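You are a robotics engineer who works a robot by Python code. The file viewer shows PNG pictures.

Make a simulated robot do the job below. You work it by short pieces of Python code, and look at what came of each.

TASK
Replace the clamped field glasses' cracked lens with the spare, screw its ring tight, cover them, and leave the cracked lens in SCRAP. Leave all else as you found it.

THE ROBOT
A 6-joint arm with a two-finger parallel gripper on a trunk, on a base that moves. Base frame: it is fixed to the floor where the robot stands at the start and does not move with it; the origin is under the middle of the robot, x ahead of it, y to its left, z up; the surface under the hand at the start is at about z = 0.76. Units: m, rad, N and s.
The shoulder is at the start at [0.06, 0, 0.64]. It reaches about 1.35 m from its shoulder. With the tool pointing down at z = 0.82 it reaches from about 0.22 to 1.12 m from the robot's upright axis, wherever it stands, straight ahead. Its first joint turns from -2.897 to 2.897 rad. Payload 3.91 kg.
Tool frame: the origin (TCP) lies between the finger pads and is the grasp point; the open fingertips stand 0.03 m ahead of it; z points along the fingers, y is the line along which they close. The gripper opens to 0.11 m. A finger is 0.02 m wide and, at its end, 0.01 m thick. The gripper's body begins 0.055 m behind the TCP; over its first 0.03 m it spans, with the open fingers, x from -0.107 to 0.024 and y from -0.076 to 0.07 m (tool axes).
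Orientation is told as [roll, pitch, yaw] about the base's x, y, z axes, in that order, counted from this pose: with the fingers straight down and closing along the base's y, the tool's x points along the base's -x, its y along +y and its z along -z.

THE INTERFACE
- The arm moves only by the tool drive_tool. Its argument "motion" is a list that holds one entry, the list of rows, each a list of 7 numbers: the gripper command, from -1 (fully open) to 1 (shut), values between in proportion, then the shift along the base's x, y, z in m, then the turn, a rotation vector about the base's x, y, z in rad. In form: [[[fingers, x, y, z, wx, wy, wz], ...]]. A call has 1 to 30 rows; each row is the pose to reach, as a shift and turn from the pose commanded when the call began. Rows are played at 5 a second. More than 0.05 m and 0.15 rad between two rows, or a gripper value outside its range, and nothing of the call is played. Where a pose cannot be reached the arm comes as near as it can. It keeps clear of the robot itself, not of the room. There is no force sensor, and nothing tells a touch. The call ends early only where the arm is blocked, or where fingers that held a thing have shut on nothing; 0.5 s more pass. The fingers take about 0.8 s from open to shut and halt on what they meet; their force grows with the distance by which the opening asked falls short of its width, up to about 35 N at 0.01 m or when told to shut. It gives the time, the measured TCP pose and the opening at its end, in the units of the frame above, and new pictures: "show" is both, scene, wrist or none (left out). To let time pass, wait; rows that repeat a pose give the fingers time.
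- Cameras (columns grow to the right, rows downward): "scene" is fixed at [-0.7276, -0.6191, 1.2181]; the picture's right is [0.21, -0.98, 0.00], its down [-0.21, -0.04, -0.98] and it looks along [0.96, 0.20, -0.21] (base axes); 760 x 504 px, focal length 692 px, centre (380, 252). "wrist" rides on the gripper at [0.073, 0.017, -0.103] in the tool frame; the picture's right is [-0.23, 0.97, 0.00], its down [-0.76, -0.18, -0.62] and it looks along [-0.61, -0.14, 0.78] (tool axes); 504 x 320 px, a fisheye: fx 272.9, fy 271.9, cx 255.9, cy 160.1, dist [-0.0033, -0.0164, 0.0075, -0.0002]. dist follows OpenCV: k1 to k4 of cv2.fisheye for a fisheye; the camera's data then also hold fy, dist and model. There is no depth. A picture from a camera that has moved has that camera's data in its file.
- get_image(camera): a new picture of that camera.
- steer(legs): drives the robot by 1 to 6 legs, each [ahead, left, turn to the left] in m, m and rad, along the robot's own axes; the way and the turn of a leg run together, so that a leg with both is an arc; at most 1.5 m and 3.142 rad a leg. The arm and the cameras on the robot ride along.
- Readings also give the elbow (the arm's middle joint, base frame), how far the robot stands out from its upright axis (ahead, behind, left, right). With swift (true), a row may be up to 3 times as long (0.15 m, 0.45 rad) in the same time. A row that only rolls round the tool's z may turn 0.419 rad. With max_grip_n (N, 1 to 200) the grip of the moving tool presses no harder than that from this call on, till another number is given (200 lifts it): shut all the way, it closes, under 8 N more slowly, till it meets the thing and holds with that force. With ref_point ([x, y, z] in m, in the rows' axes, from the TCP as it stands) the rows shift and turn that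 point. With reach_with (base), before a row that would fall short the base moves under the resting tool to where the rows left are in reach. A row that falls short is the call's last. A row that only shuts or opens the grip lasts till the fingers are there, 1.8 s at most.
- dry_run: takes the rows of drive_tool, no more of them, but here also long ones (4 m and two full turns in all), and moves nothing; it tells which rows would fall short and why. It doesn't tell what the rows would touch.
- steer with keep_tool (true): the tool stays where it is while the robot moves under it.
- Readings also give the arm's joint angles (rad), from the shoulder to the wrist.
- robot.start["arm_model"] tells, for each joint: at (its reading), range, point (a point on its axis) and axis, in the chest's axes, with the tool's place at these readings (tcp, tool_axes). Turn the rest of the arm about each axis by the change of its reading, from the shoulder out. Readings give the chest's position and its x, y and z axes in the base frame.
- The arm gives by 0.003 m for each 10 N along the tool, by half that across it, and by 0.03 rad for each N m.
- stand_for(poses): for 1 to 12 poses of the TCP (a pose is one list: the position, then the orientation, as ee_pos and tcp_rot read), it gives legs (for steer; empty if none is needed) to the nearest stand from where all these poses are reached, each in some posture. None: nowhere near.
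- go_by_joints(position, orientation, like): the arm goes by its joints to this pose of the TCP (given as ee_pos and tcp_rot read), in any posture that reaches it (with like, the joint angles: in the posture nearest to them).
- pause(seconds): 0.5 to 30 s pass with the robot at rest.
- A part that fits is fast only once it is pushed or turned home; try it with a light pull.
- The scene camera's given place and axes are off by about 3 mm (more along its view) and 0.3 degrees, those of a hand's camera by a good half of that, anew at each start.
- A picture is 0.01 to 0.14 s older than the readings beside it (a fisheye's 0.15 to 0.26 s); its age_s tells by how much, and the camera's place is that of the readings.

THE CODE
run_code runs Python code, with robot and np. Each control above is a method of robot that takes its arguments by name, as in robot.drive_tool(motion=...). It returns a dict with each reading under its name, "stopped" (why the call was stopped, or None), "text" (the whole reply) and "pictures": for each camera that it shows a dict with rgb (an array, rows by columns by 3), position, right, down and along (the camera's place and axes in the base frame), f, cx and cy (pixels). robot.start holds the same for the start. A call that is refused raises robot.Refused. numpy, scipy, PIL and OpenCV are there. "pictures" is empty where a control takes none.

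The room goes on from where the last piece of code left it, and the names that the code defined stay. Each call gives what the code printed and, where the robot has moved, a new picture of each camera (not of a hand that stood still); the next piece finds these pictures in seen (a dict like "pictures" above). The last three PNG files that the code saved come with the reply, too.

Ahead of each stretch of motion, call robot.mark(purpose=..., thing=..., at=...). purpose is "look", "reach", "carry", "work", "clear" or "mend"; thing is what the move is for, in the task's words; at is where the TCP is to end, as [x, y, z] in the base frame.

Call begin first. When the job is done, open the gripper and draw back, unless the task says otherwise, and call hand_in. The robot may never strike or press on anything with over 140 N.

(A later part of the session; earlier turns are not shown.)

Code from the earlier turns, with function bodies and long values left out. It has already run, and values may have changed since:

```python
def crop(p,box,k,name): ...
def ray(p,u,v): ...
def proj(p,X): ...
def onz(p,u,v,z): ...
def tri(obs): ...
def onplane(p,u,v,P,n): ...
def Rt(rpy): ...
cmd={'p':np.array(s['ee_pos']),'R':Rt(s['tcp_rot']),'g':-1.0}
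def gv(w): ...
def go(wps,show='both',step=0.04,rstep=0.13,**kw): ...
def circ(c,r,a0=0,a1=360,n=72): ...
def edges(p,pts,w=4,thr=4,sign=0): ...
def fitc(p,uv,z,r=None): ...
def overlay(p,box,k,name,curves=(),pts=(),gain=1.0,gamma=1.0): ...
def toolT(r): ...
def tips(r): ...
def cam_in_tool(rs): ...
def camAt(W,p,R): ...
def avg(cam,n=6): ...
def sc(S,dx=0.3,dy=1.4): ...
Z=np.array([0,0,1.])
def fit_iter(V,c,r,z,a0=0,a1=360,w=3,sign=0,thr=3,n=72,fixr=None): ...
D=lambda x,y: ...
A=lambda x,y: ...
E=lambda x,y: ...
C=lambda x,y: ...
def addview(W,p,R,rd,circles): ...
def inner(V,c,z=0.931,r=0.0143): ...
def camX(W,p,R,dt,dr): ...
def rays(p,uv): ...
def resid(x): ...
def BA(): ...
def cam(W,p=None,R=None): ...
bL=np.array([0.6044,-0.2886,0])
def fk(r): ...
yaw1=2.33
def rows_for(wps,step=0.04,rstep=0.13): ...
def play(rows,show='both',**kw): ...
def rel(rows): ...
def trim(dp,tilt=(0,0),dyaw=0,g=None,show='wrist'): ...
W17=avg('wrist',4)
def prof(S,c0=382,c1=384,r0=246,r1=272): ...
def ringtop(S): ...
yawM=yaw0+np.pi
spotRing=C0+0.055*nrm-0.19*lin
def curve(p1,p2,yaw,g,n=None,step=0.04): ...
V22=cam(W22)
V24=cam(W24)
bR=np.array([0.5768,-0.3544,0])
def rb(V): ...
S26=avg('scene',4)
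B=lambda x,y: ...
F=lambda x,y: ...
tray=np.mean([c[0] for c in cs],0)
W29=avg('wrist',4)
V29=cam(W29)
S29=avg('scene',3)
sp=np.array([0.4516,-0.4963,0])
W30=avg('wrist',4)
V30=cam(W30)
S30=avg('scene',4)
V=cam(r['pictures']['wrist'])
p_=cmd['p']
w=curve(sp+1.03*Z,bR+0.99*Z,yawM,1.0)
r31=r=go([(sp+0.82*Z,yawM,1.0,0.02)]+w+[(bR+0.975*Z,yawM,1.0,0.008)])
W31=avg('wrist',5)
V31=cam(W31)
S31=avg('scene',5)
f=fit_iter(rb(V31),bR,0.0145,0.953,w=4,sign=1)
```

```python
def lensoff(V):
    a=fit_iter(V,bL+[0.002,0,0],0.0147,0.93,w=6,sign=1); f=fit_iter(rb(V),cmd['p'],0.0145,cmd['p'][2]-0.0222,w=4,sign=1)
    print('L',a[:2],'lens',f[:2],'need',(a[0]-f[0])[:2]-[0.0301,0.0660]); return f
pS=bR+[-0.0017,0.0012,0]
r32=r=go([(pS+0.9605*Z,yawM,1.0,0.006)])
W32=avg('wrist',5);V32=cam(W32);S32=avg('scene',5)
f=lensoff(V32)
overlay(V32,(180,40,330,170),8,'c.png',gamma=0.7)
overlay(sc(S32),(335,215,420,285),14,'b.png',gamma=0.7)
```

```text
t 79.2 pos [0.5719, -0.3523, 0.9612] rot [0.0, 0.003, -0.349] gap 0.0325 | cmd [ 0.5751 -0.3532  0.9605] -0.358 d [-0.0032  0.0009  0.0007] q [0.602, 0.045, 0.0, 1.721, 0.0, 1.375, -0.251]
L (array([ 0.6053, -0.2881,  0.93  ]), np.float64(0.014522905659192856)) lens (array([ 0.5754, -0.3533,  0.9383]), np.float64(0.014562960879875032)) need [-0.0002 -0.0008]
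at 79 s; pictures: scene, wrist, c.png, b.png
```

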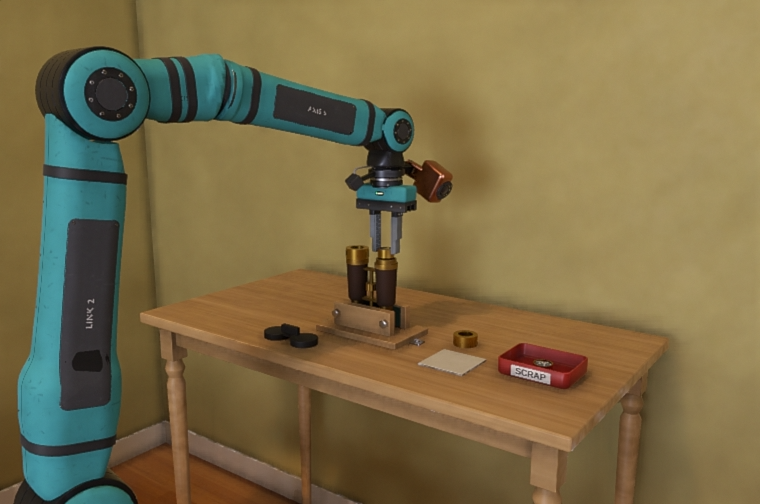

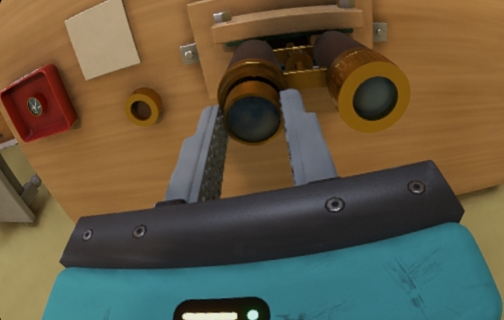

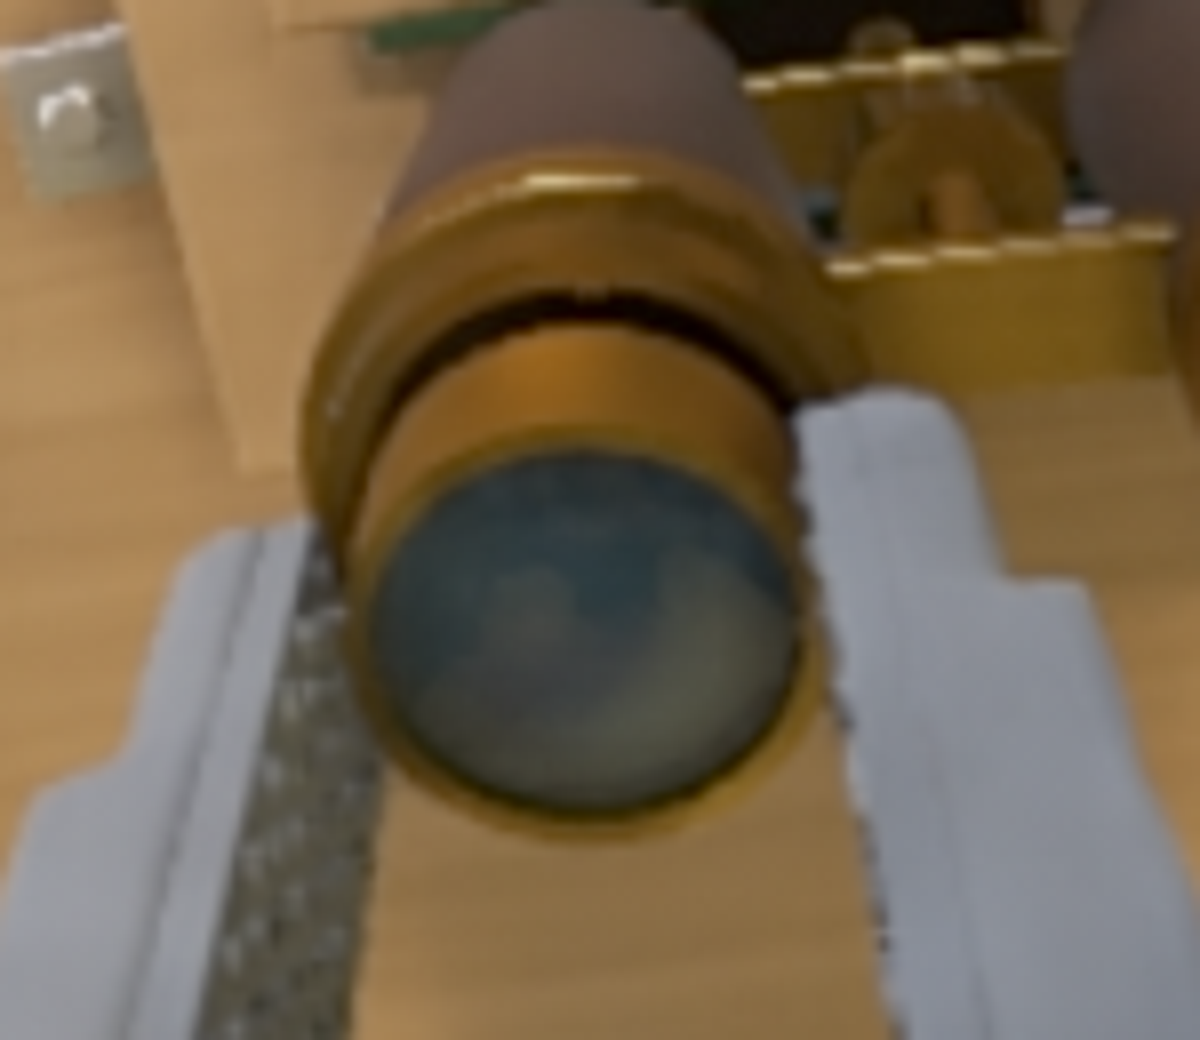

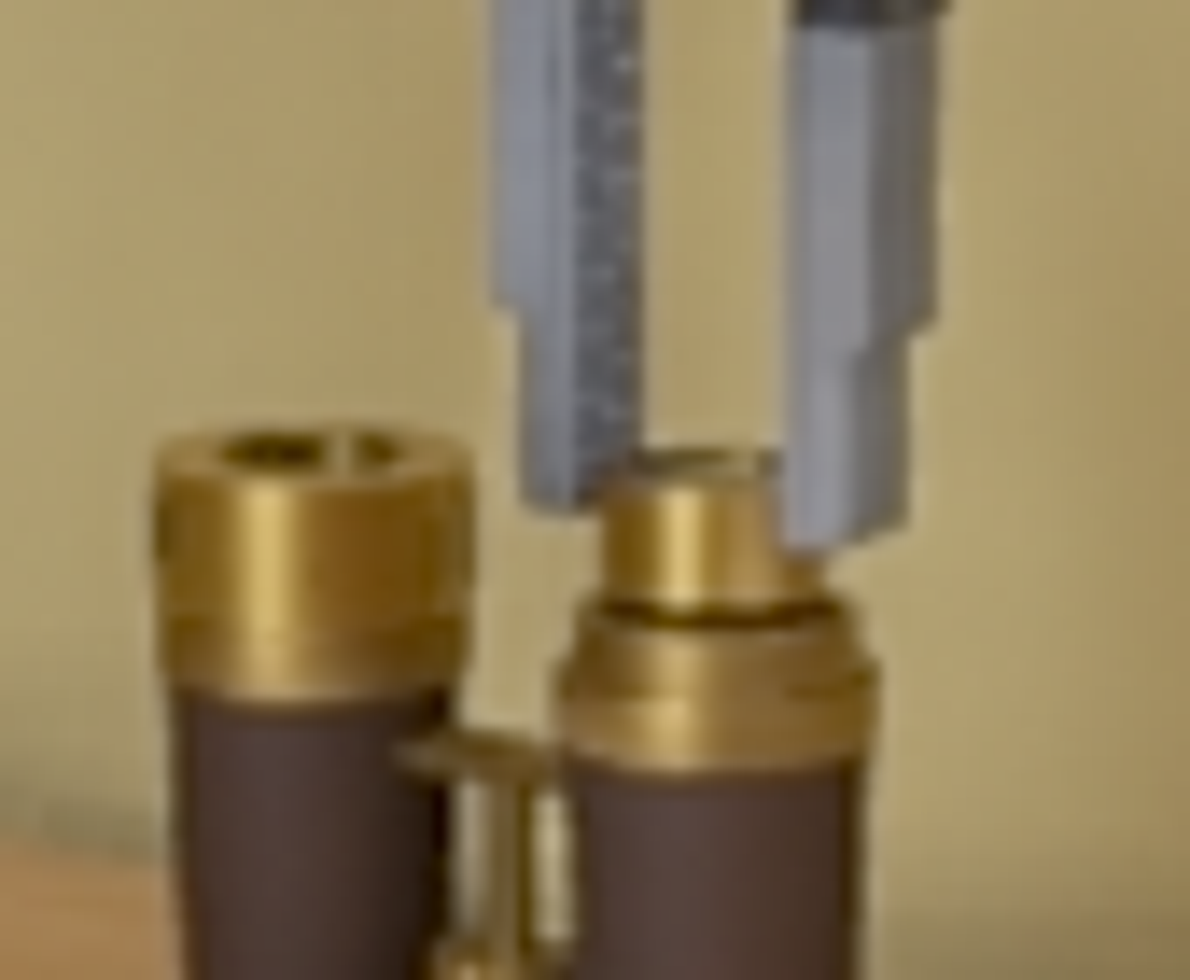

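```python
pS=pS+[0.0002,-0.0005,0]
r33=r=go([(pS+0.9585*Z,yawM,1.0,0.003),(pS+0.9488*Z,yawM,1.0,0.0025)])
W33=avg('wrist',5);V33=cam(W33);S33=avg('scene',5)
f=lensoff(V33)
overlay(V33,(180,40,330,170),8,'c.png',gamma=0.7)
overlay(sc(S33),(335,215,420,285),14,'b.png',gamma=0.7)
overlay(sc(S26),(335,215,420,285),14,'a.png',gamma=0.7)
```

```text
t 80.4 pos [0.5734, -0.3535, 0.9531] rot [-0.001, 0.001, -0.349] gap 0.0325 | cmd [ 0.5753 -0.3537  0.9488] -0.358 d [-0.0019  0.0002  0.0043] q [0.602, 0.047, 0.0, 1.737, -0.002, 1.356, -0.251]
L (array([ 0.6056, -0.2888,  0.93  ]), np.float64(0.014524437133243478)) lens (array([ 0.5756, -0.3538,  0.9266]), np.float64(0.01453045875519172)) need [-0.0002 -0.0009]
at 80 s; pictures: scene, wrist, c.png, b.png, a.png
```

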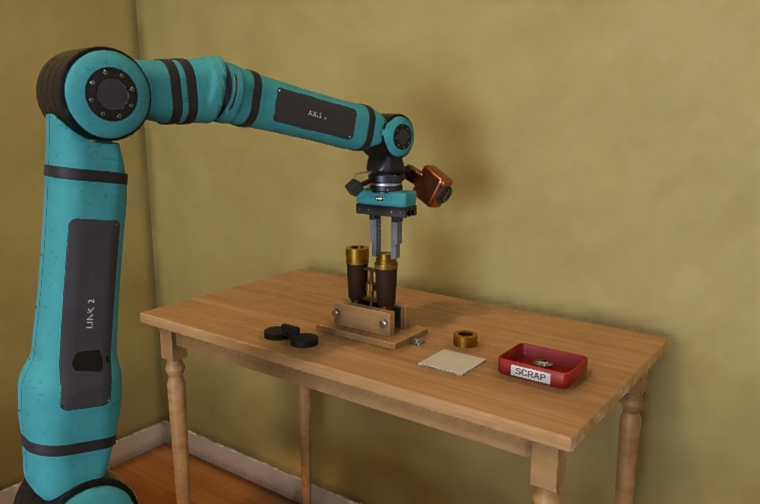

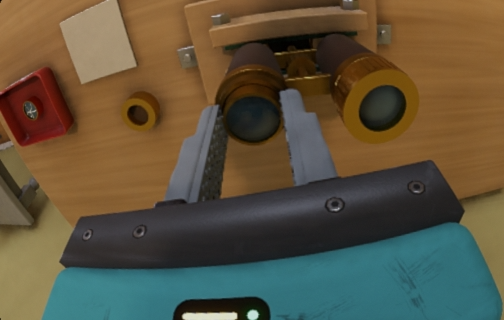

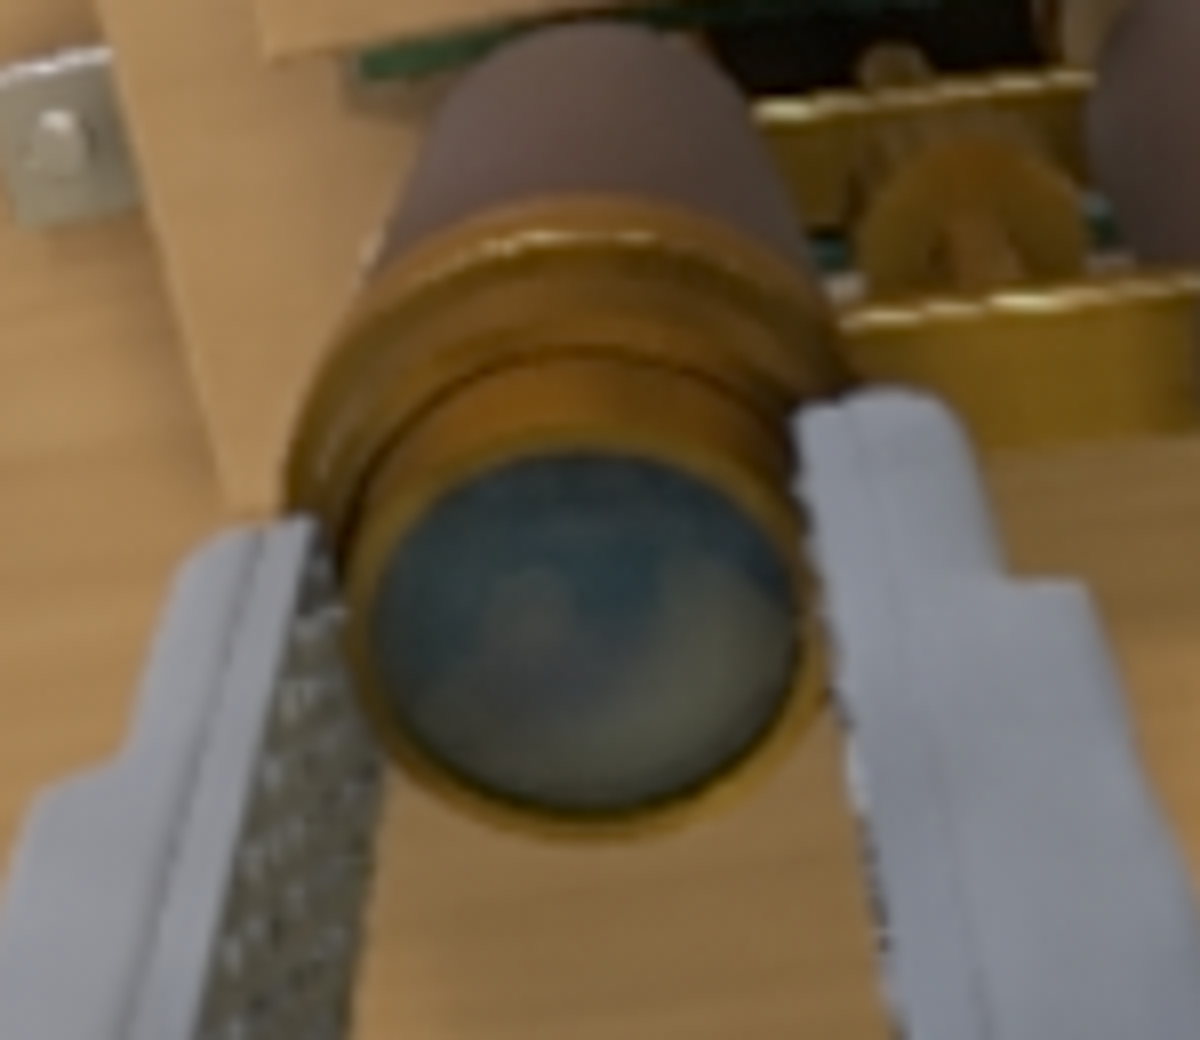

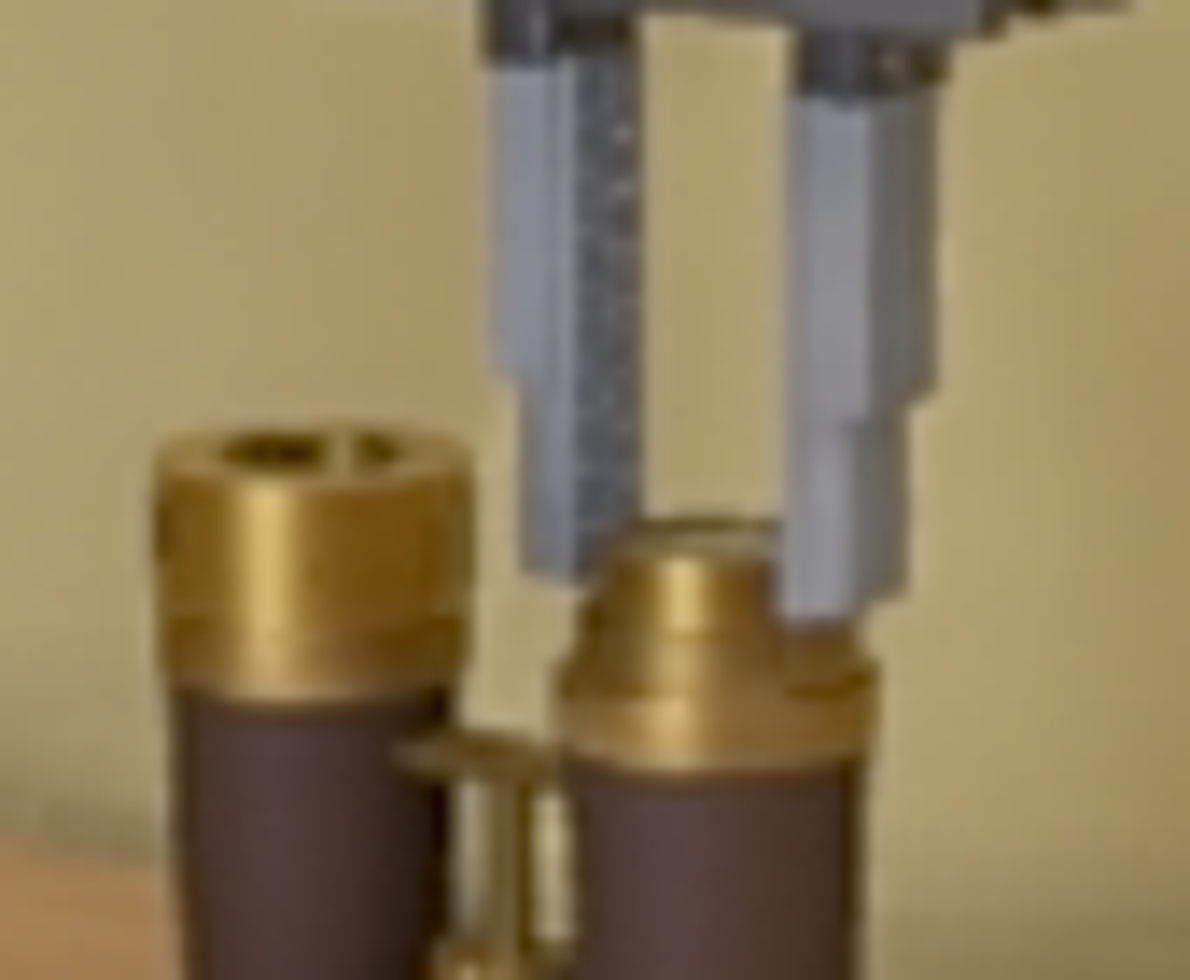

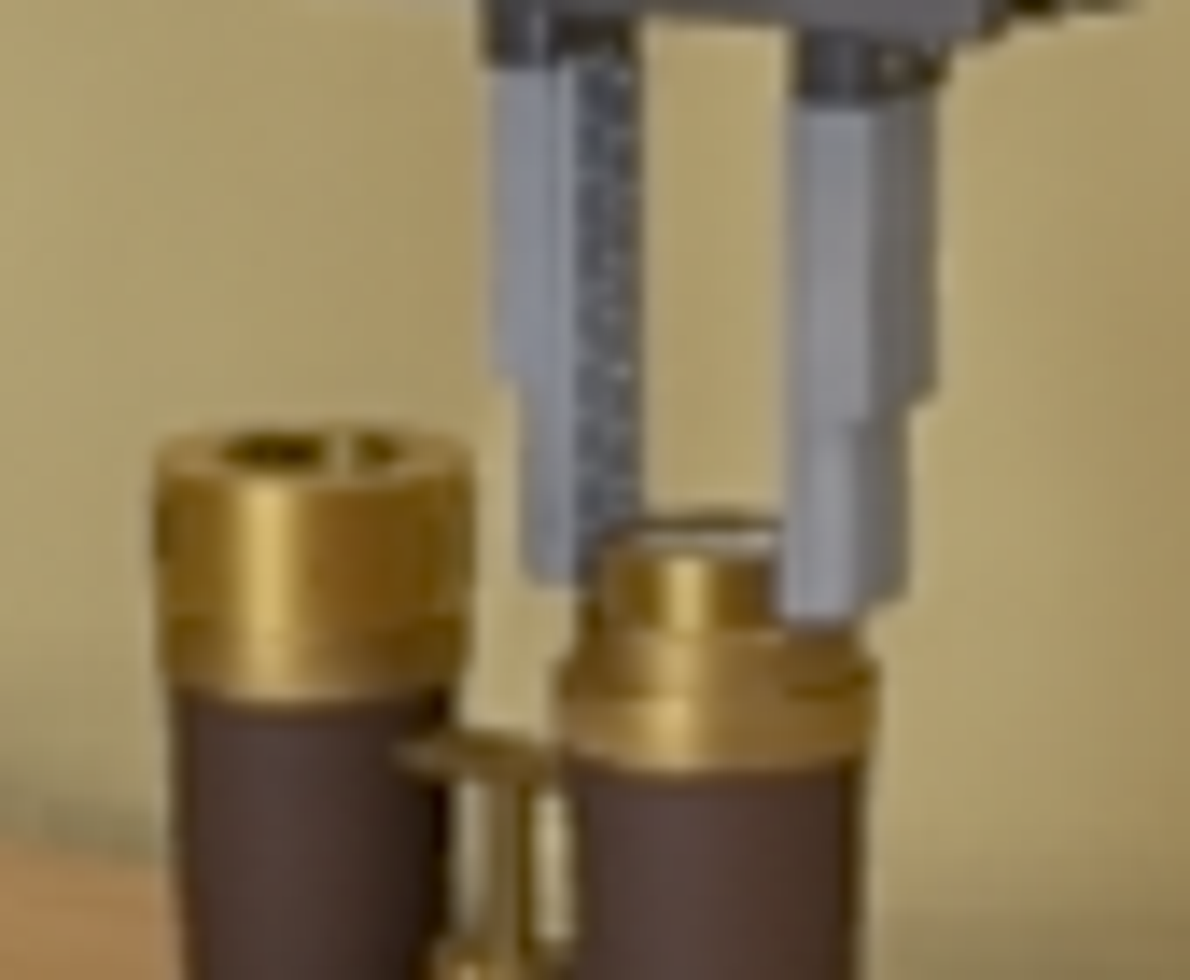

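```python
robot.mark(purpose='clear',thing='spare lens',at=list(pS+0.98*Z))
r34=r=go([(pS+0.9502*Z,yawM,gv(0.046)),(pS+0.98*Z,yawM,gv(0.05),0.015)])
W34=avg('wrist',4);V34=cam(W34);S34=avg('scene',4)
print(fit_iter(V34,bL,0.0147,0.93,w=6,sign=1)[:2],fit_iter(rb(V34),bR,0.0145,0.928,w=4,sign=1)[:2])
overlay(V34,(190,30,320,150),8,'c.png',gamma=0.7)
overlay(sc(S34),(335,215,420,285),14,'b.png',gamma=0.7)
pr=np.array([0.5610,-0.5155,0])
robot.mark(purpose='reach',thing='ring',at=list(pr+0.7945*Z))
r35=r=go(curve(pr+1.0*Z,pr+0.83*Z,yawM,gv(0.062)))
W35=avg('wrist',4);V35=cam(W35)
for z in (0.778,0.7803): f=fit_iter(V35,pr,0.0147,z,w=6,sign=0);print(f[:3])
overlay(V35,(150,30,360,170),5,'a.png',[circ(f[0],f[1])],gamma=0.7)
```

```text
t 81.7 pos [0.572, -0.3516, 0.9836] rot [-0.001, 0.001, -0.349] gap 0.0512 | cmd [ 0.5753 -0.3537  0.98  ] -0.358 d [-0.0033  0.0021  0.0036] q [0.6, 0.04, 0.0, 1.688, -0.002, 1.412, -0.25]
(array([ 0.6071, -0.2894,  0.93  ]), np.float64(0.014684847231405555)) (array([ 0.5761, -0.3547,  0.928 ]), np.float64(0.01452187089122978))
t 83.7 pos [0.5586, -0.5135, 0.8304] rot [-0.001, 0.003, -0.351] gap 0.0631 | cmd [ 0.561  -0.5155  0.83  ] -0.358 d [-0.0024  0.002   0.0004] q [0.801, 0.244, 0.0, 1.716, -0.002, 1.18, -0.449]
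(array([ 0.5619, -0.5158,  0.778 ]), np.float64(0.014670775220721778), np.float64(7.261456289830385e-05))
(array([ 0.561 , -0.5152,  0.7803]), np.float64(0.01445867722283118), np.float64(7.125077564134556e-05))
at 84 s; pictures: scene, wrist, c.png, b.png, a.png
```

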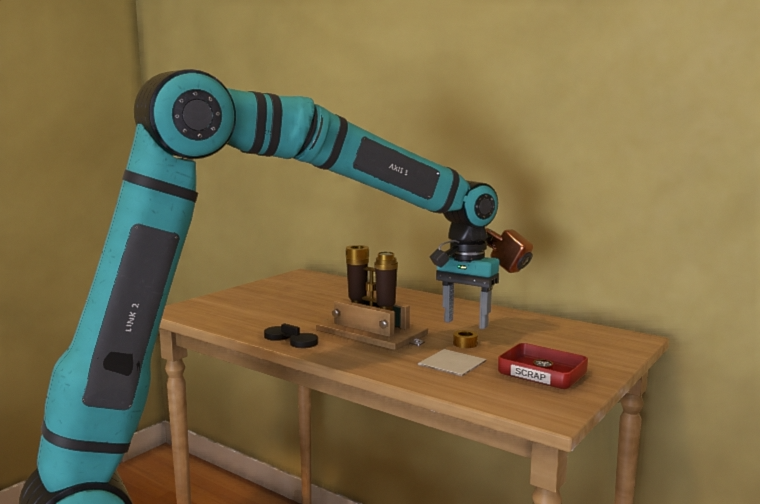

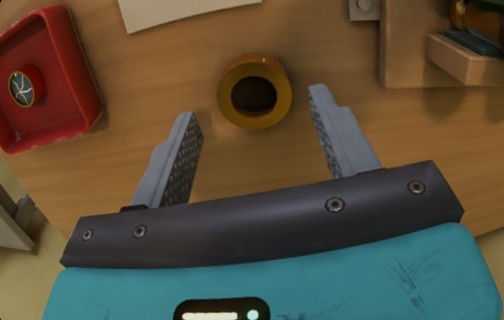

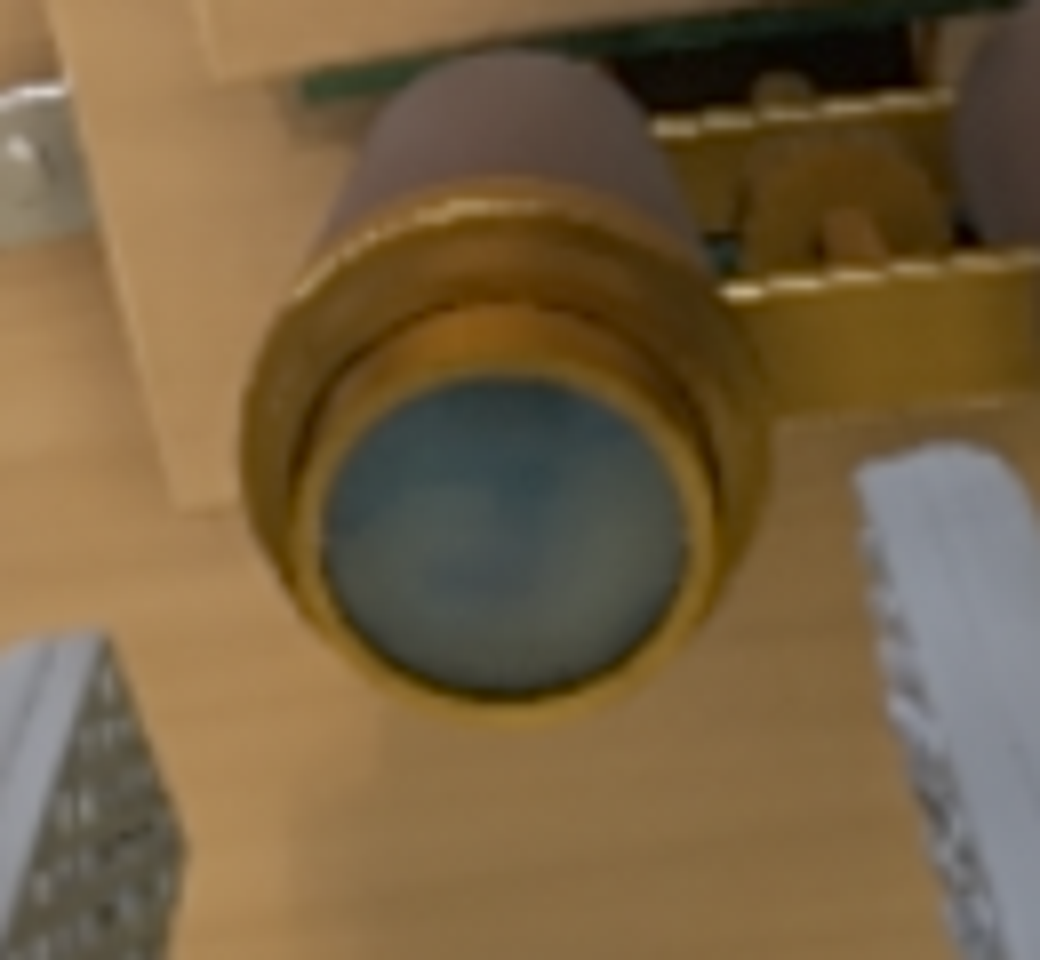

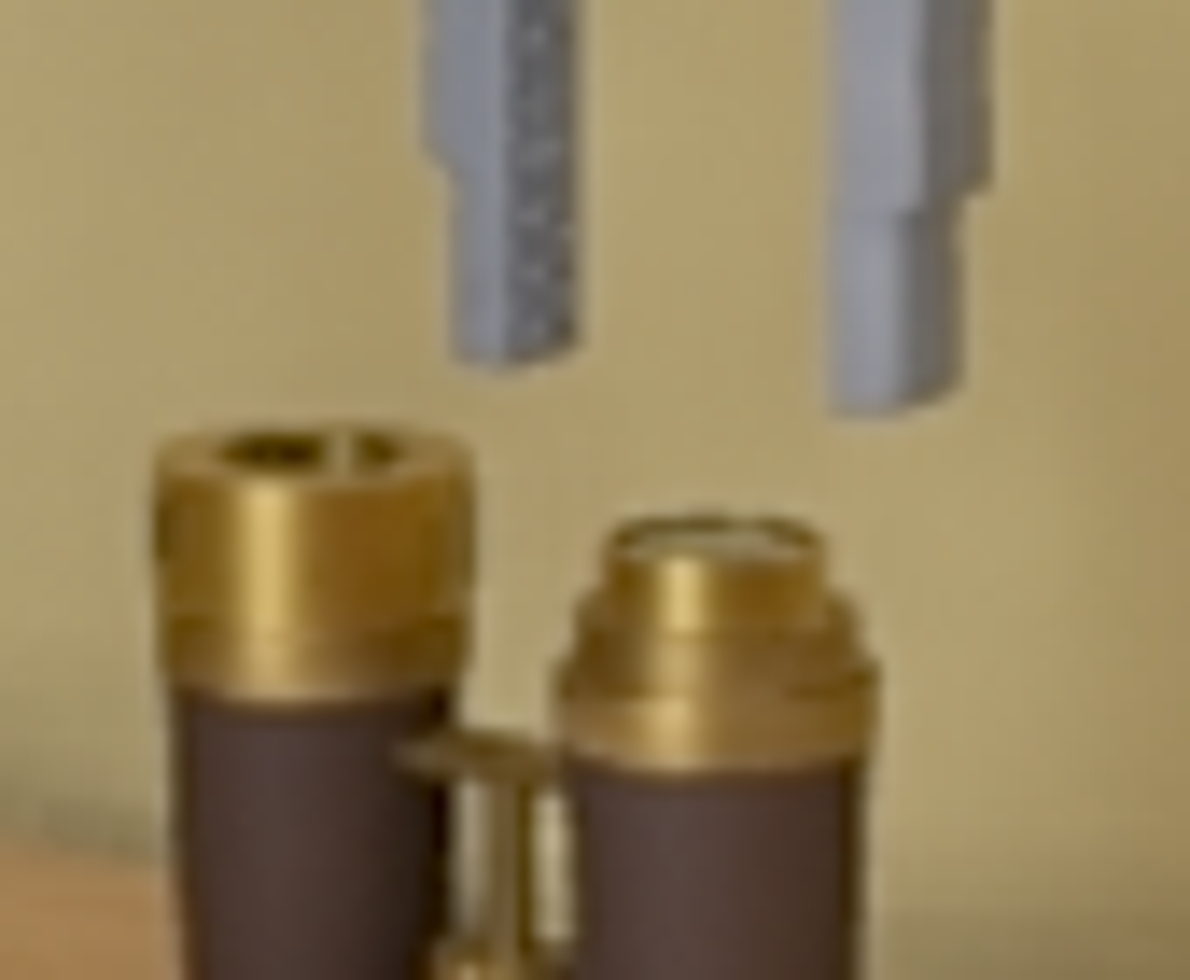

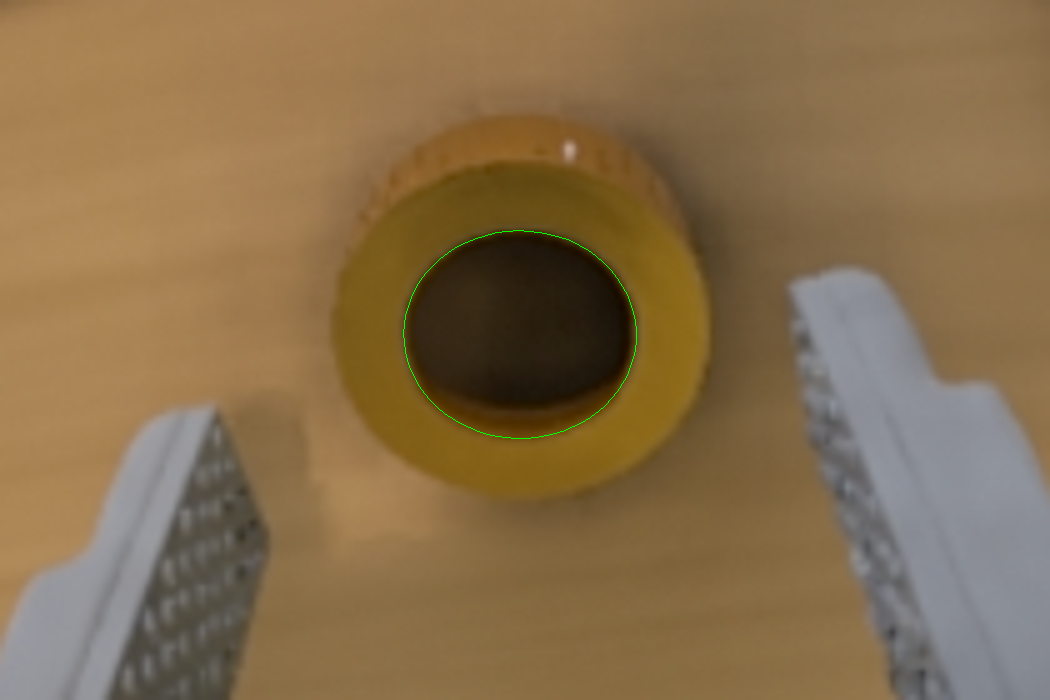

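```python
pr=np.array([0.5609,-0.5153,0])
r36=r=go([(pr+0.7938*Z,yawM,gv(0.058),0.013),(pr+0.7938*Z,yawM,1.0)],max_grip_n=200)
W36=avg('wrist',4);V36=cam(W36);S36=avg('scene',4)
f=fit_iter(V36,pr,0.0147,cmd['p'][2]-0.0142,w=4,sign=0);print(f[0]-cmd['p'],f[1:3])
f2=fit_iter(V36,f[0],0.0236,cmd['p'][2]-0.0142,w=3,sign=0);print(f2[0]-cmd['p'],f2[1:3])
f3=fit_iter(V22,spotRing,0.0236,0.7945-0.0142,w=3,sign=0);print(f3[0]-spotRing,f3[1:3])
overlay(V36,(100,0,420,220),4,'a.png',[circ(f[0],f[1]),circ(f2[0],f2[1])],gamma=0.7)
overlay(S36,(410,295,510,380),12,'b.png',gamma=0.7)
```

```text
t 85.6 pos [0.557, -0.5138, 0.7945] rot [-0.002, -0.004, -0.353] gap 0.0465 | cmd [ 0.5609 -0.5153  0.7938] -0.358 d [-0.0039  0.0015  0.0007] q [0.803, 0.262, 0.0, 1.761, 0.0, 1.112, -0.449]
[ 0.0003 -0.0001 -0.0142] (np.float64(0.014562962321416005), np.float64(7.828070947310441e-05))
[ 0.0004 -0.0001 -0.0142] (np.float64(0.023455247165512217), np.float64(6.133570608798586e-05))
[-0.0003  0.      0.7803] (np.float64(0.023772982432732886), np.float64(6.773272513699996e-05))
at 86 s; pictures: scene, wrist, a.png, b.png
```

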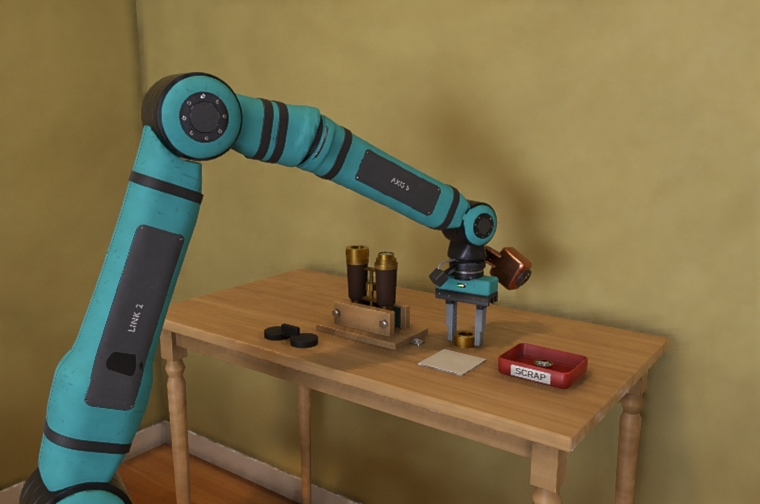

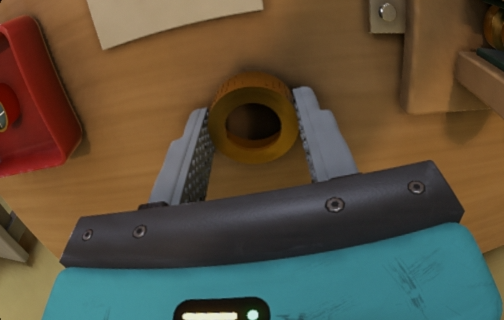

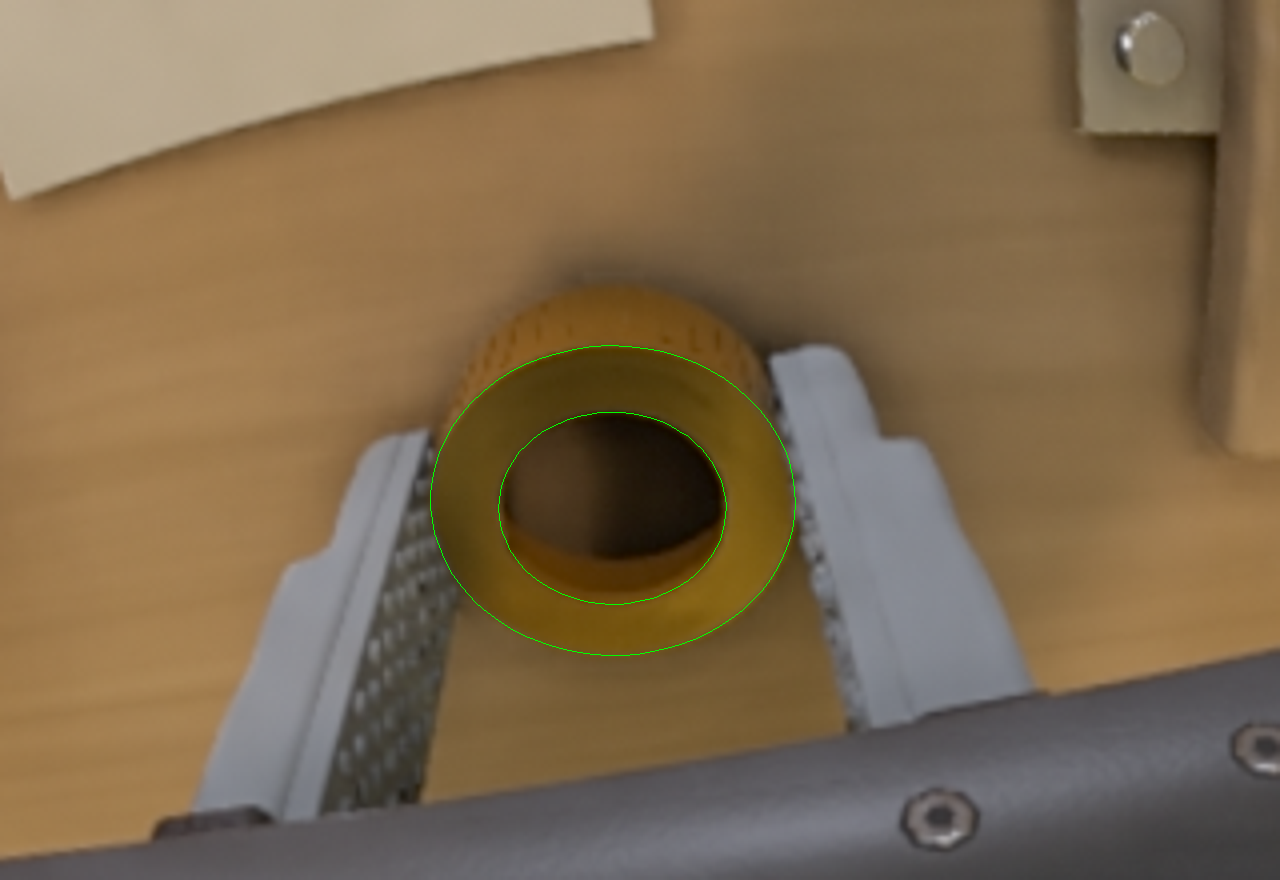

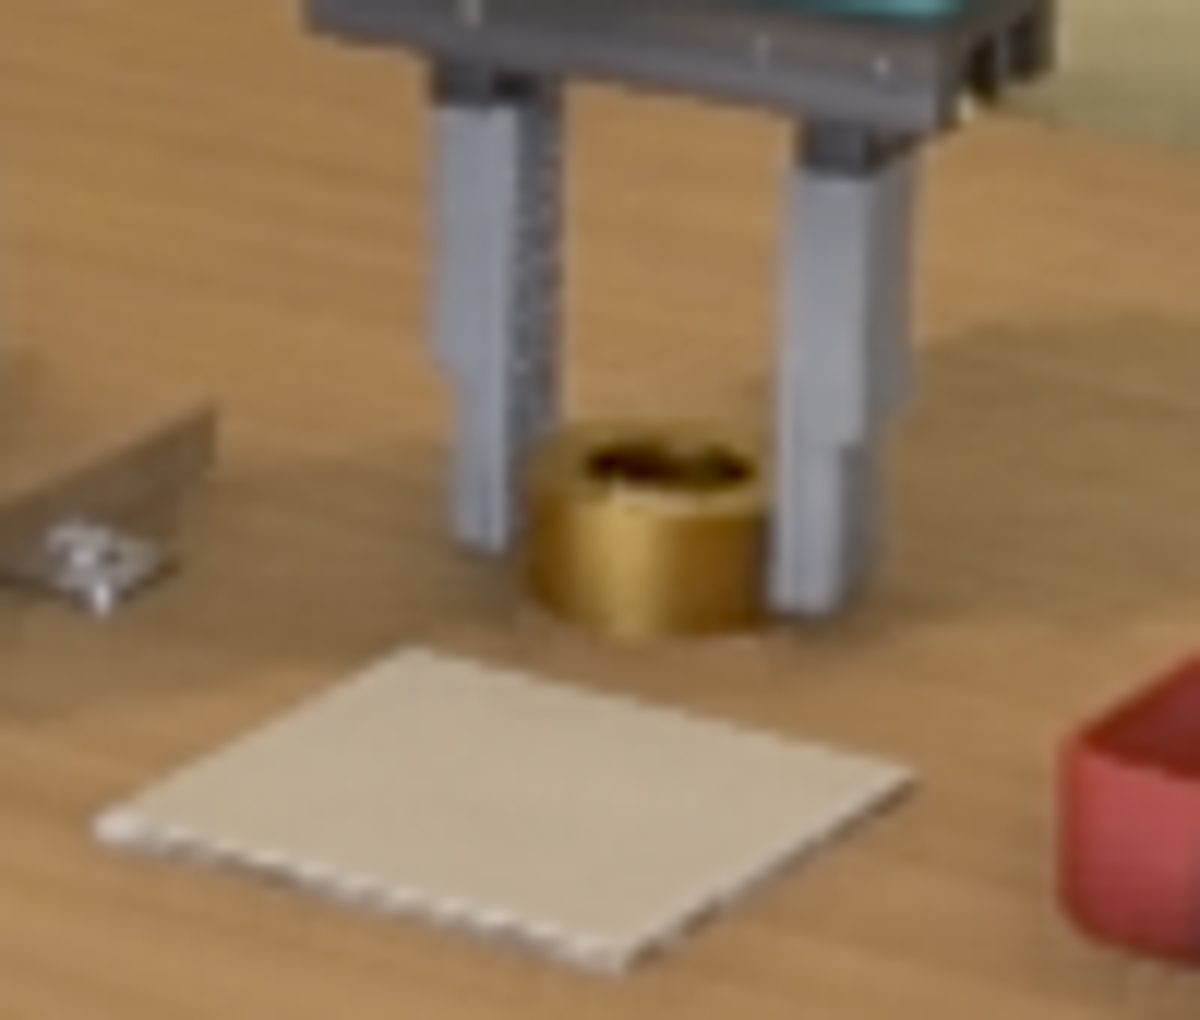

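```python
pT=np.array([0.5759,-0.3541,0])
robot.mark(purpose='carry',thing='ring',at=list(pT+0.947*Z))
r37=r=go(curve(pr+1.02*Z,pT+0.985*Z,yaw1,1.0)+[(pT+0.969*Z,yaw1,1.0,0.008)])
W37=avg('wrist',5);V37=cam(W37);S37=avg('scene',5)
f=fit_iter(V37,pT,0.0236,cmd['p'][2]-0.015,w=3,sign=0);print(f[0]-cmd['p'],f[1:3])
overlay(V37,(100,20,340,220),5,'a.png',[circ(f[0],f[1]),circ(f[0]*[1,1,0]+0.909*Z,0.0228),circ(f[0]*[1,1,0]+[0.0295,0.0657,0.93],0.0236),circ(f[0]*[1,1,0]+[0.0295,0.0657,0.93],0.0147)],gamma=0.7)
overlay(sc(S37),(335,215,420,285),14,'b.png',gamma=0.7)
```

```text
t 91.0 pos [0.5724, -0.3514, 0.9698] rot [-0.004, -0.001, 2.329] gap 0.0465 | cmd [ 0.5759 -0.3541  0.969 ] 2.33 d [-0.0035  0.0027  0.0008] q [0.606, 0.044, 0.0, 1.709, 0.005, 1.389, -2.936]
[-0.0006  0.0008 -0.015 ] (np.float64(0.02361023362654862), np.float64(7.876851046940102e-05))
at 91 s; pictures: scene, wrist, a.png, b.png
```

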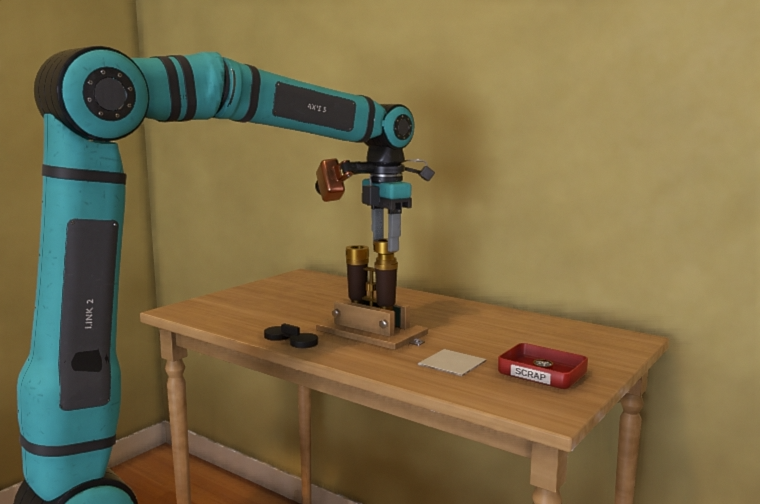

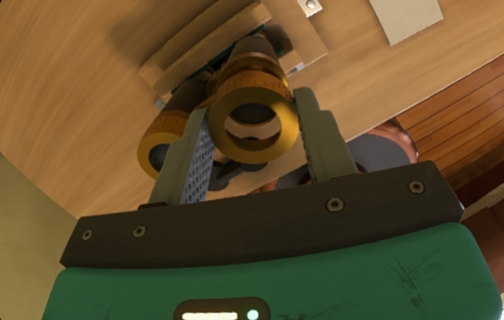

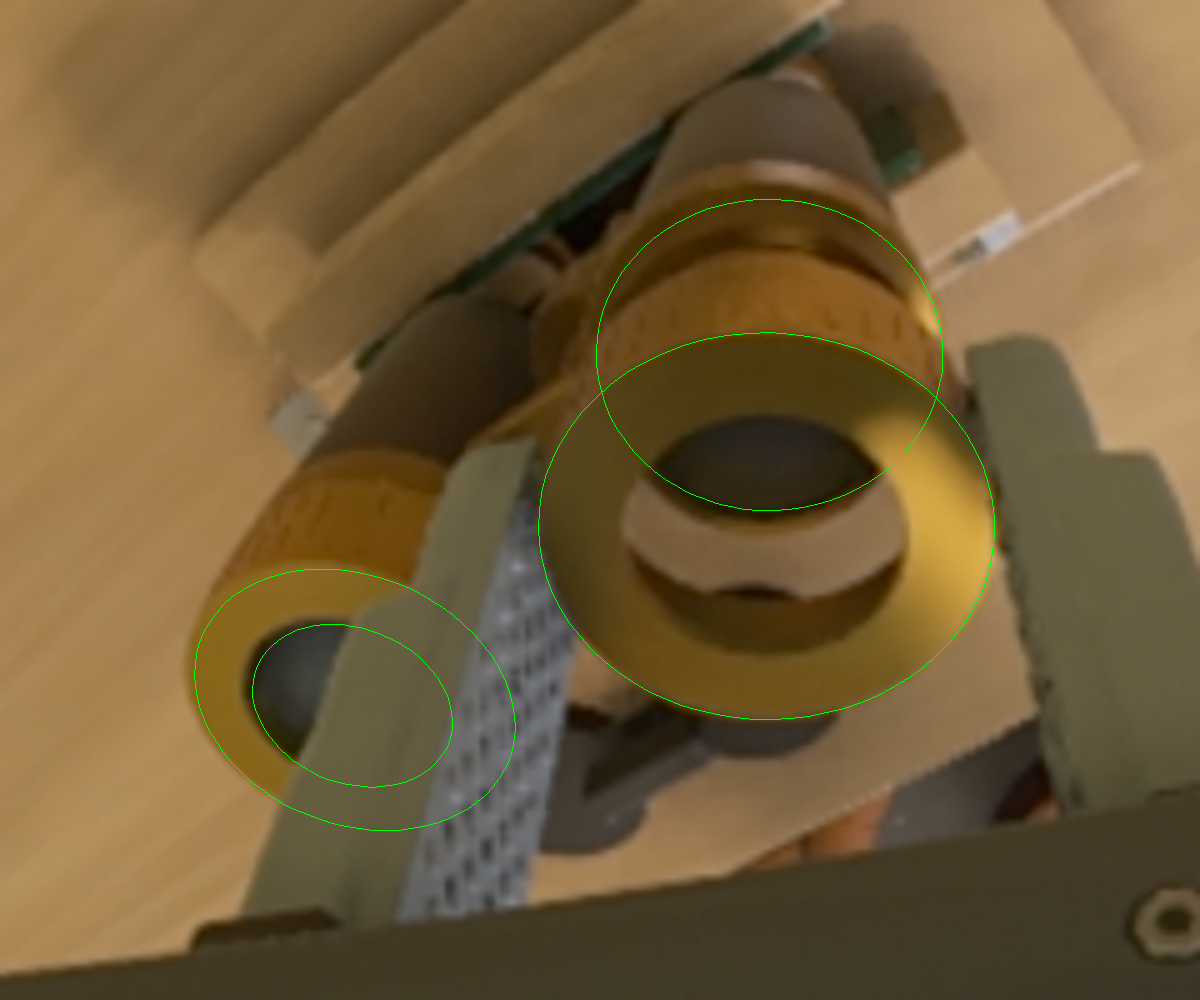

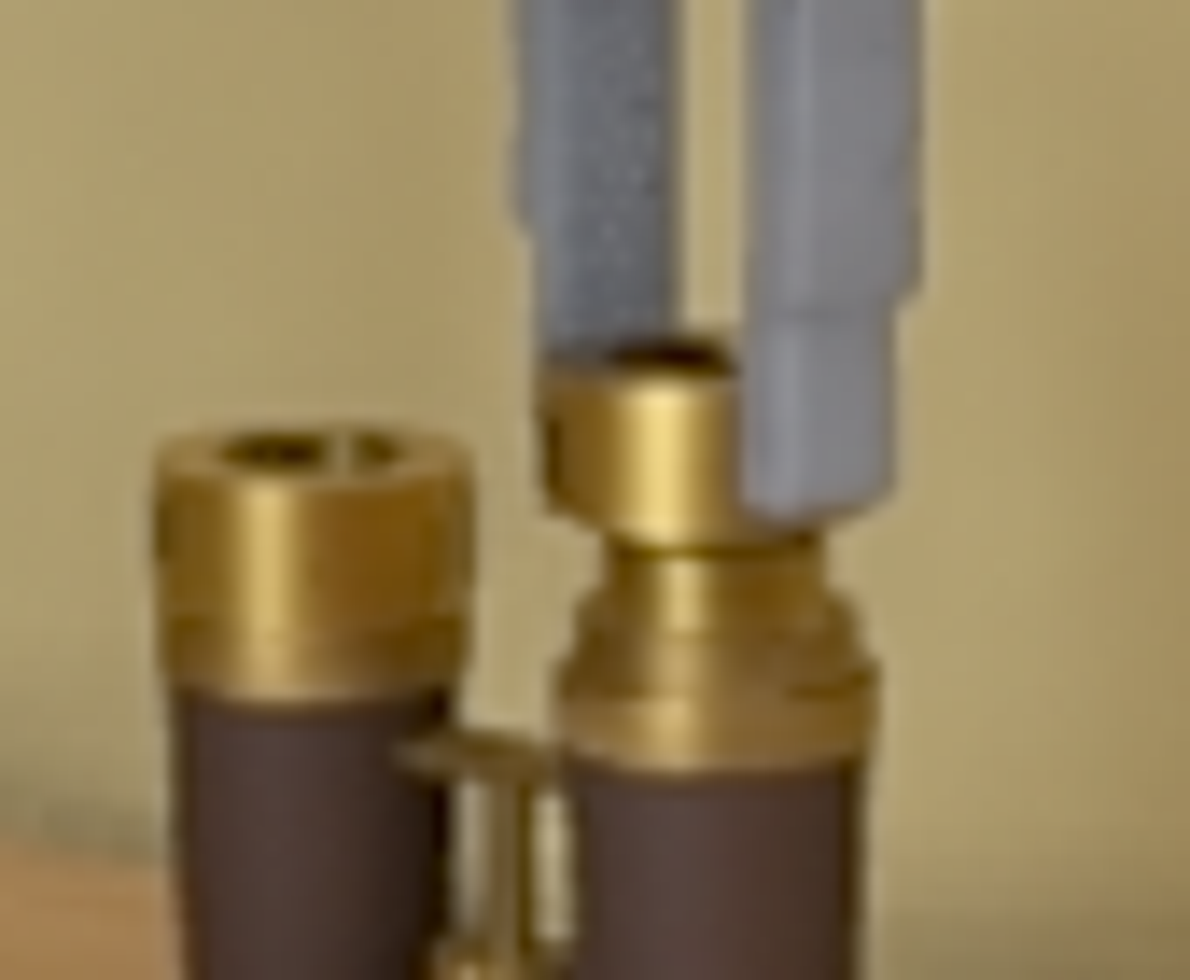

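```python
pT=pT+[0.0013,-0.0014,0]
r38=r=go([(pT+0.9585*Z,yaw1,1.0,0.004)])
W38=avg('wrist',5);V38=cam(W38);S38=avg('scene',5)
def ringov(V,ztop,name):
    f=fit_iter(V,pT,0.0236,ztop,w=4,sign=0);c=f[0]*[1,1,0];print(f[:3])
    overlay(V,(100,20,340,220),5,name,[circ(f[0],f[1]),circ(c+0.899*Z,0.0226),circ(c+[0.0295,0.0657,0.93],0.0236),circ(c+[0.0295,0.0657,0.93],0.0147)],gamma=0.7)
ringov(V38,cmd['p'][2]-0.015,'a.png')
ringov(cam(W17,np.array([0.5767,-0.3542,0.9458]),Rt([0,0,yaw1+0.005])),0.9316,'c.png')
overlay(sc(S38),(335,215,420,285),14,'b.png',gamma=0.7)
```

```text
t 91.9 pos [0.5736, -0.3533, 0.9604] rot [-0.004, -0.001, 2.328] gap 0.0465 | cmd [ 0.5772 -0.3555  0.9585] 2.33 d [-0.0036  0.0022  0.0019] q [0.604, 0.049, 0.0, 1.719, 0.003, 1.372, -2.934]
(array([ 0.5766, -0.3547,  0.9435]), np.float64(0.023596714208991284), np.float64(6.715903860082112e-05))
(array([ 0.5762, -0.3535,  0.9316]), np.float64(0.02385539491840986), np.float64(0.00015951587938466127))
at 92 s; pictures: scene, wrist, a.png, c.png, b.png
```

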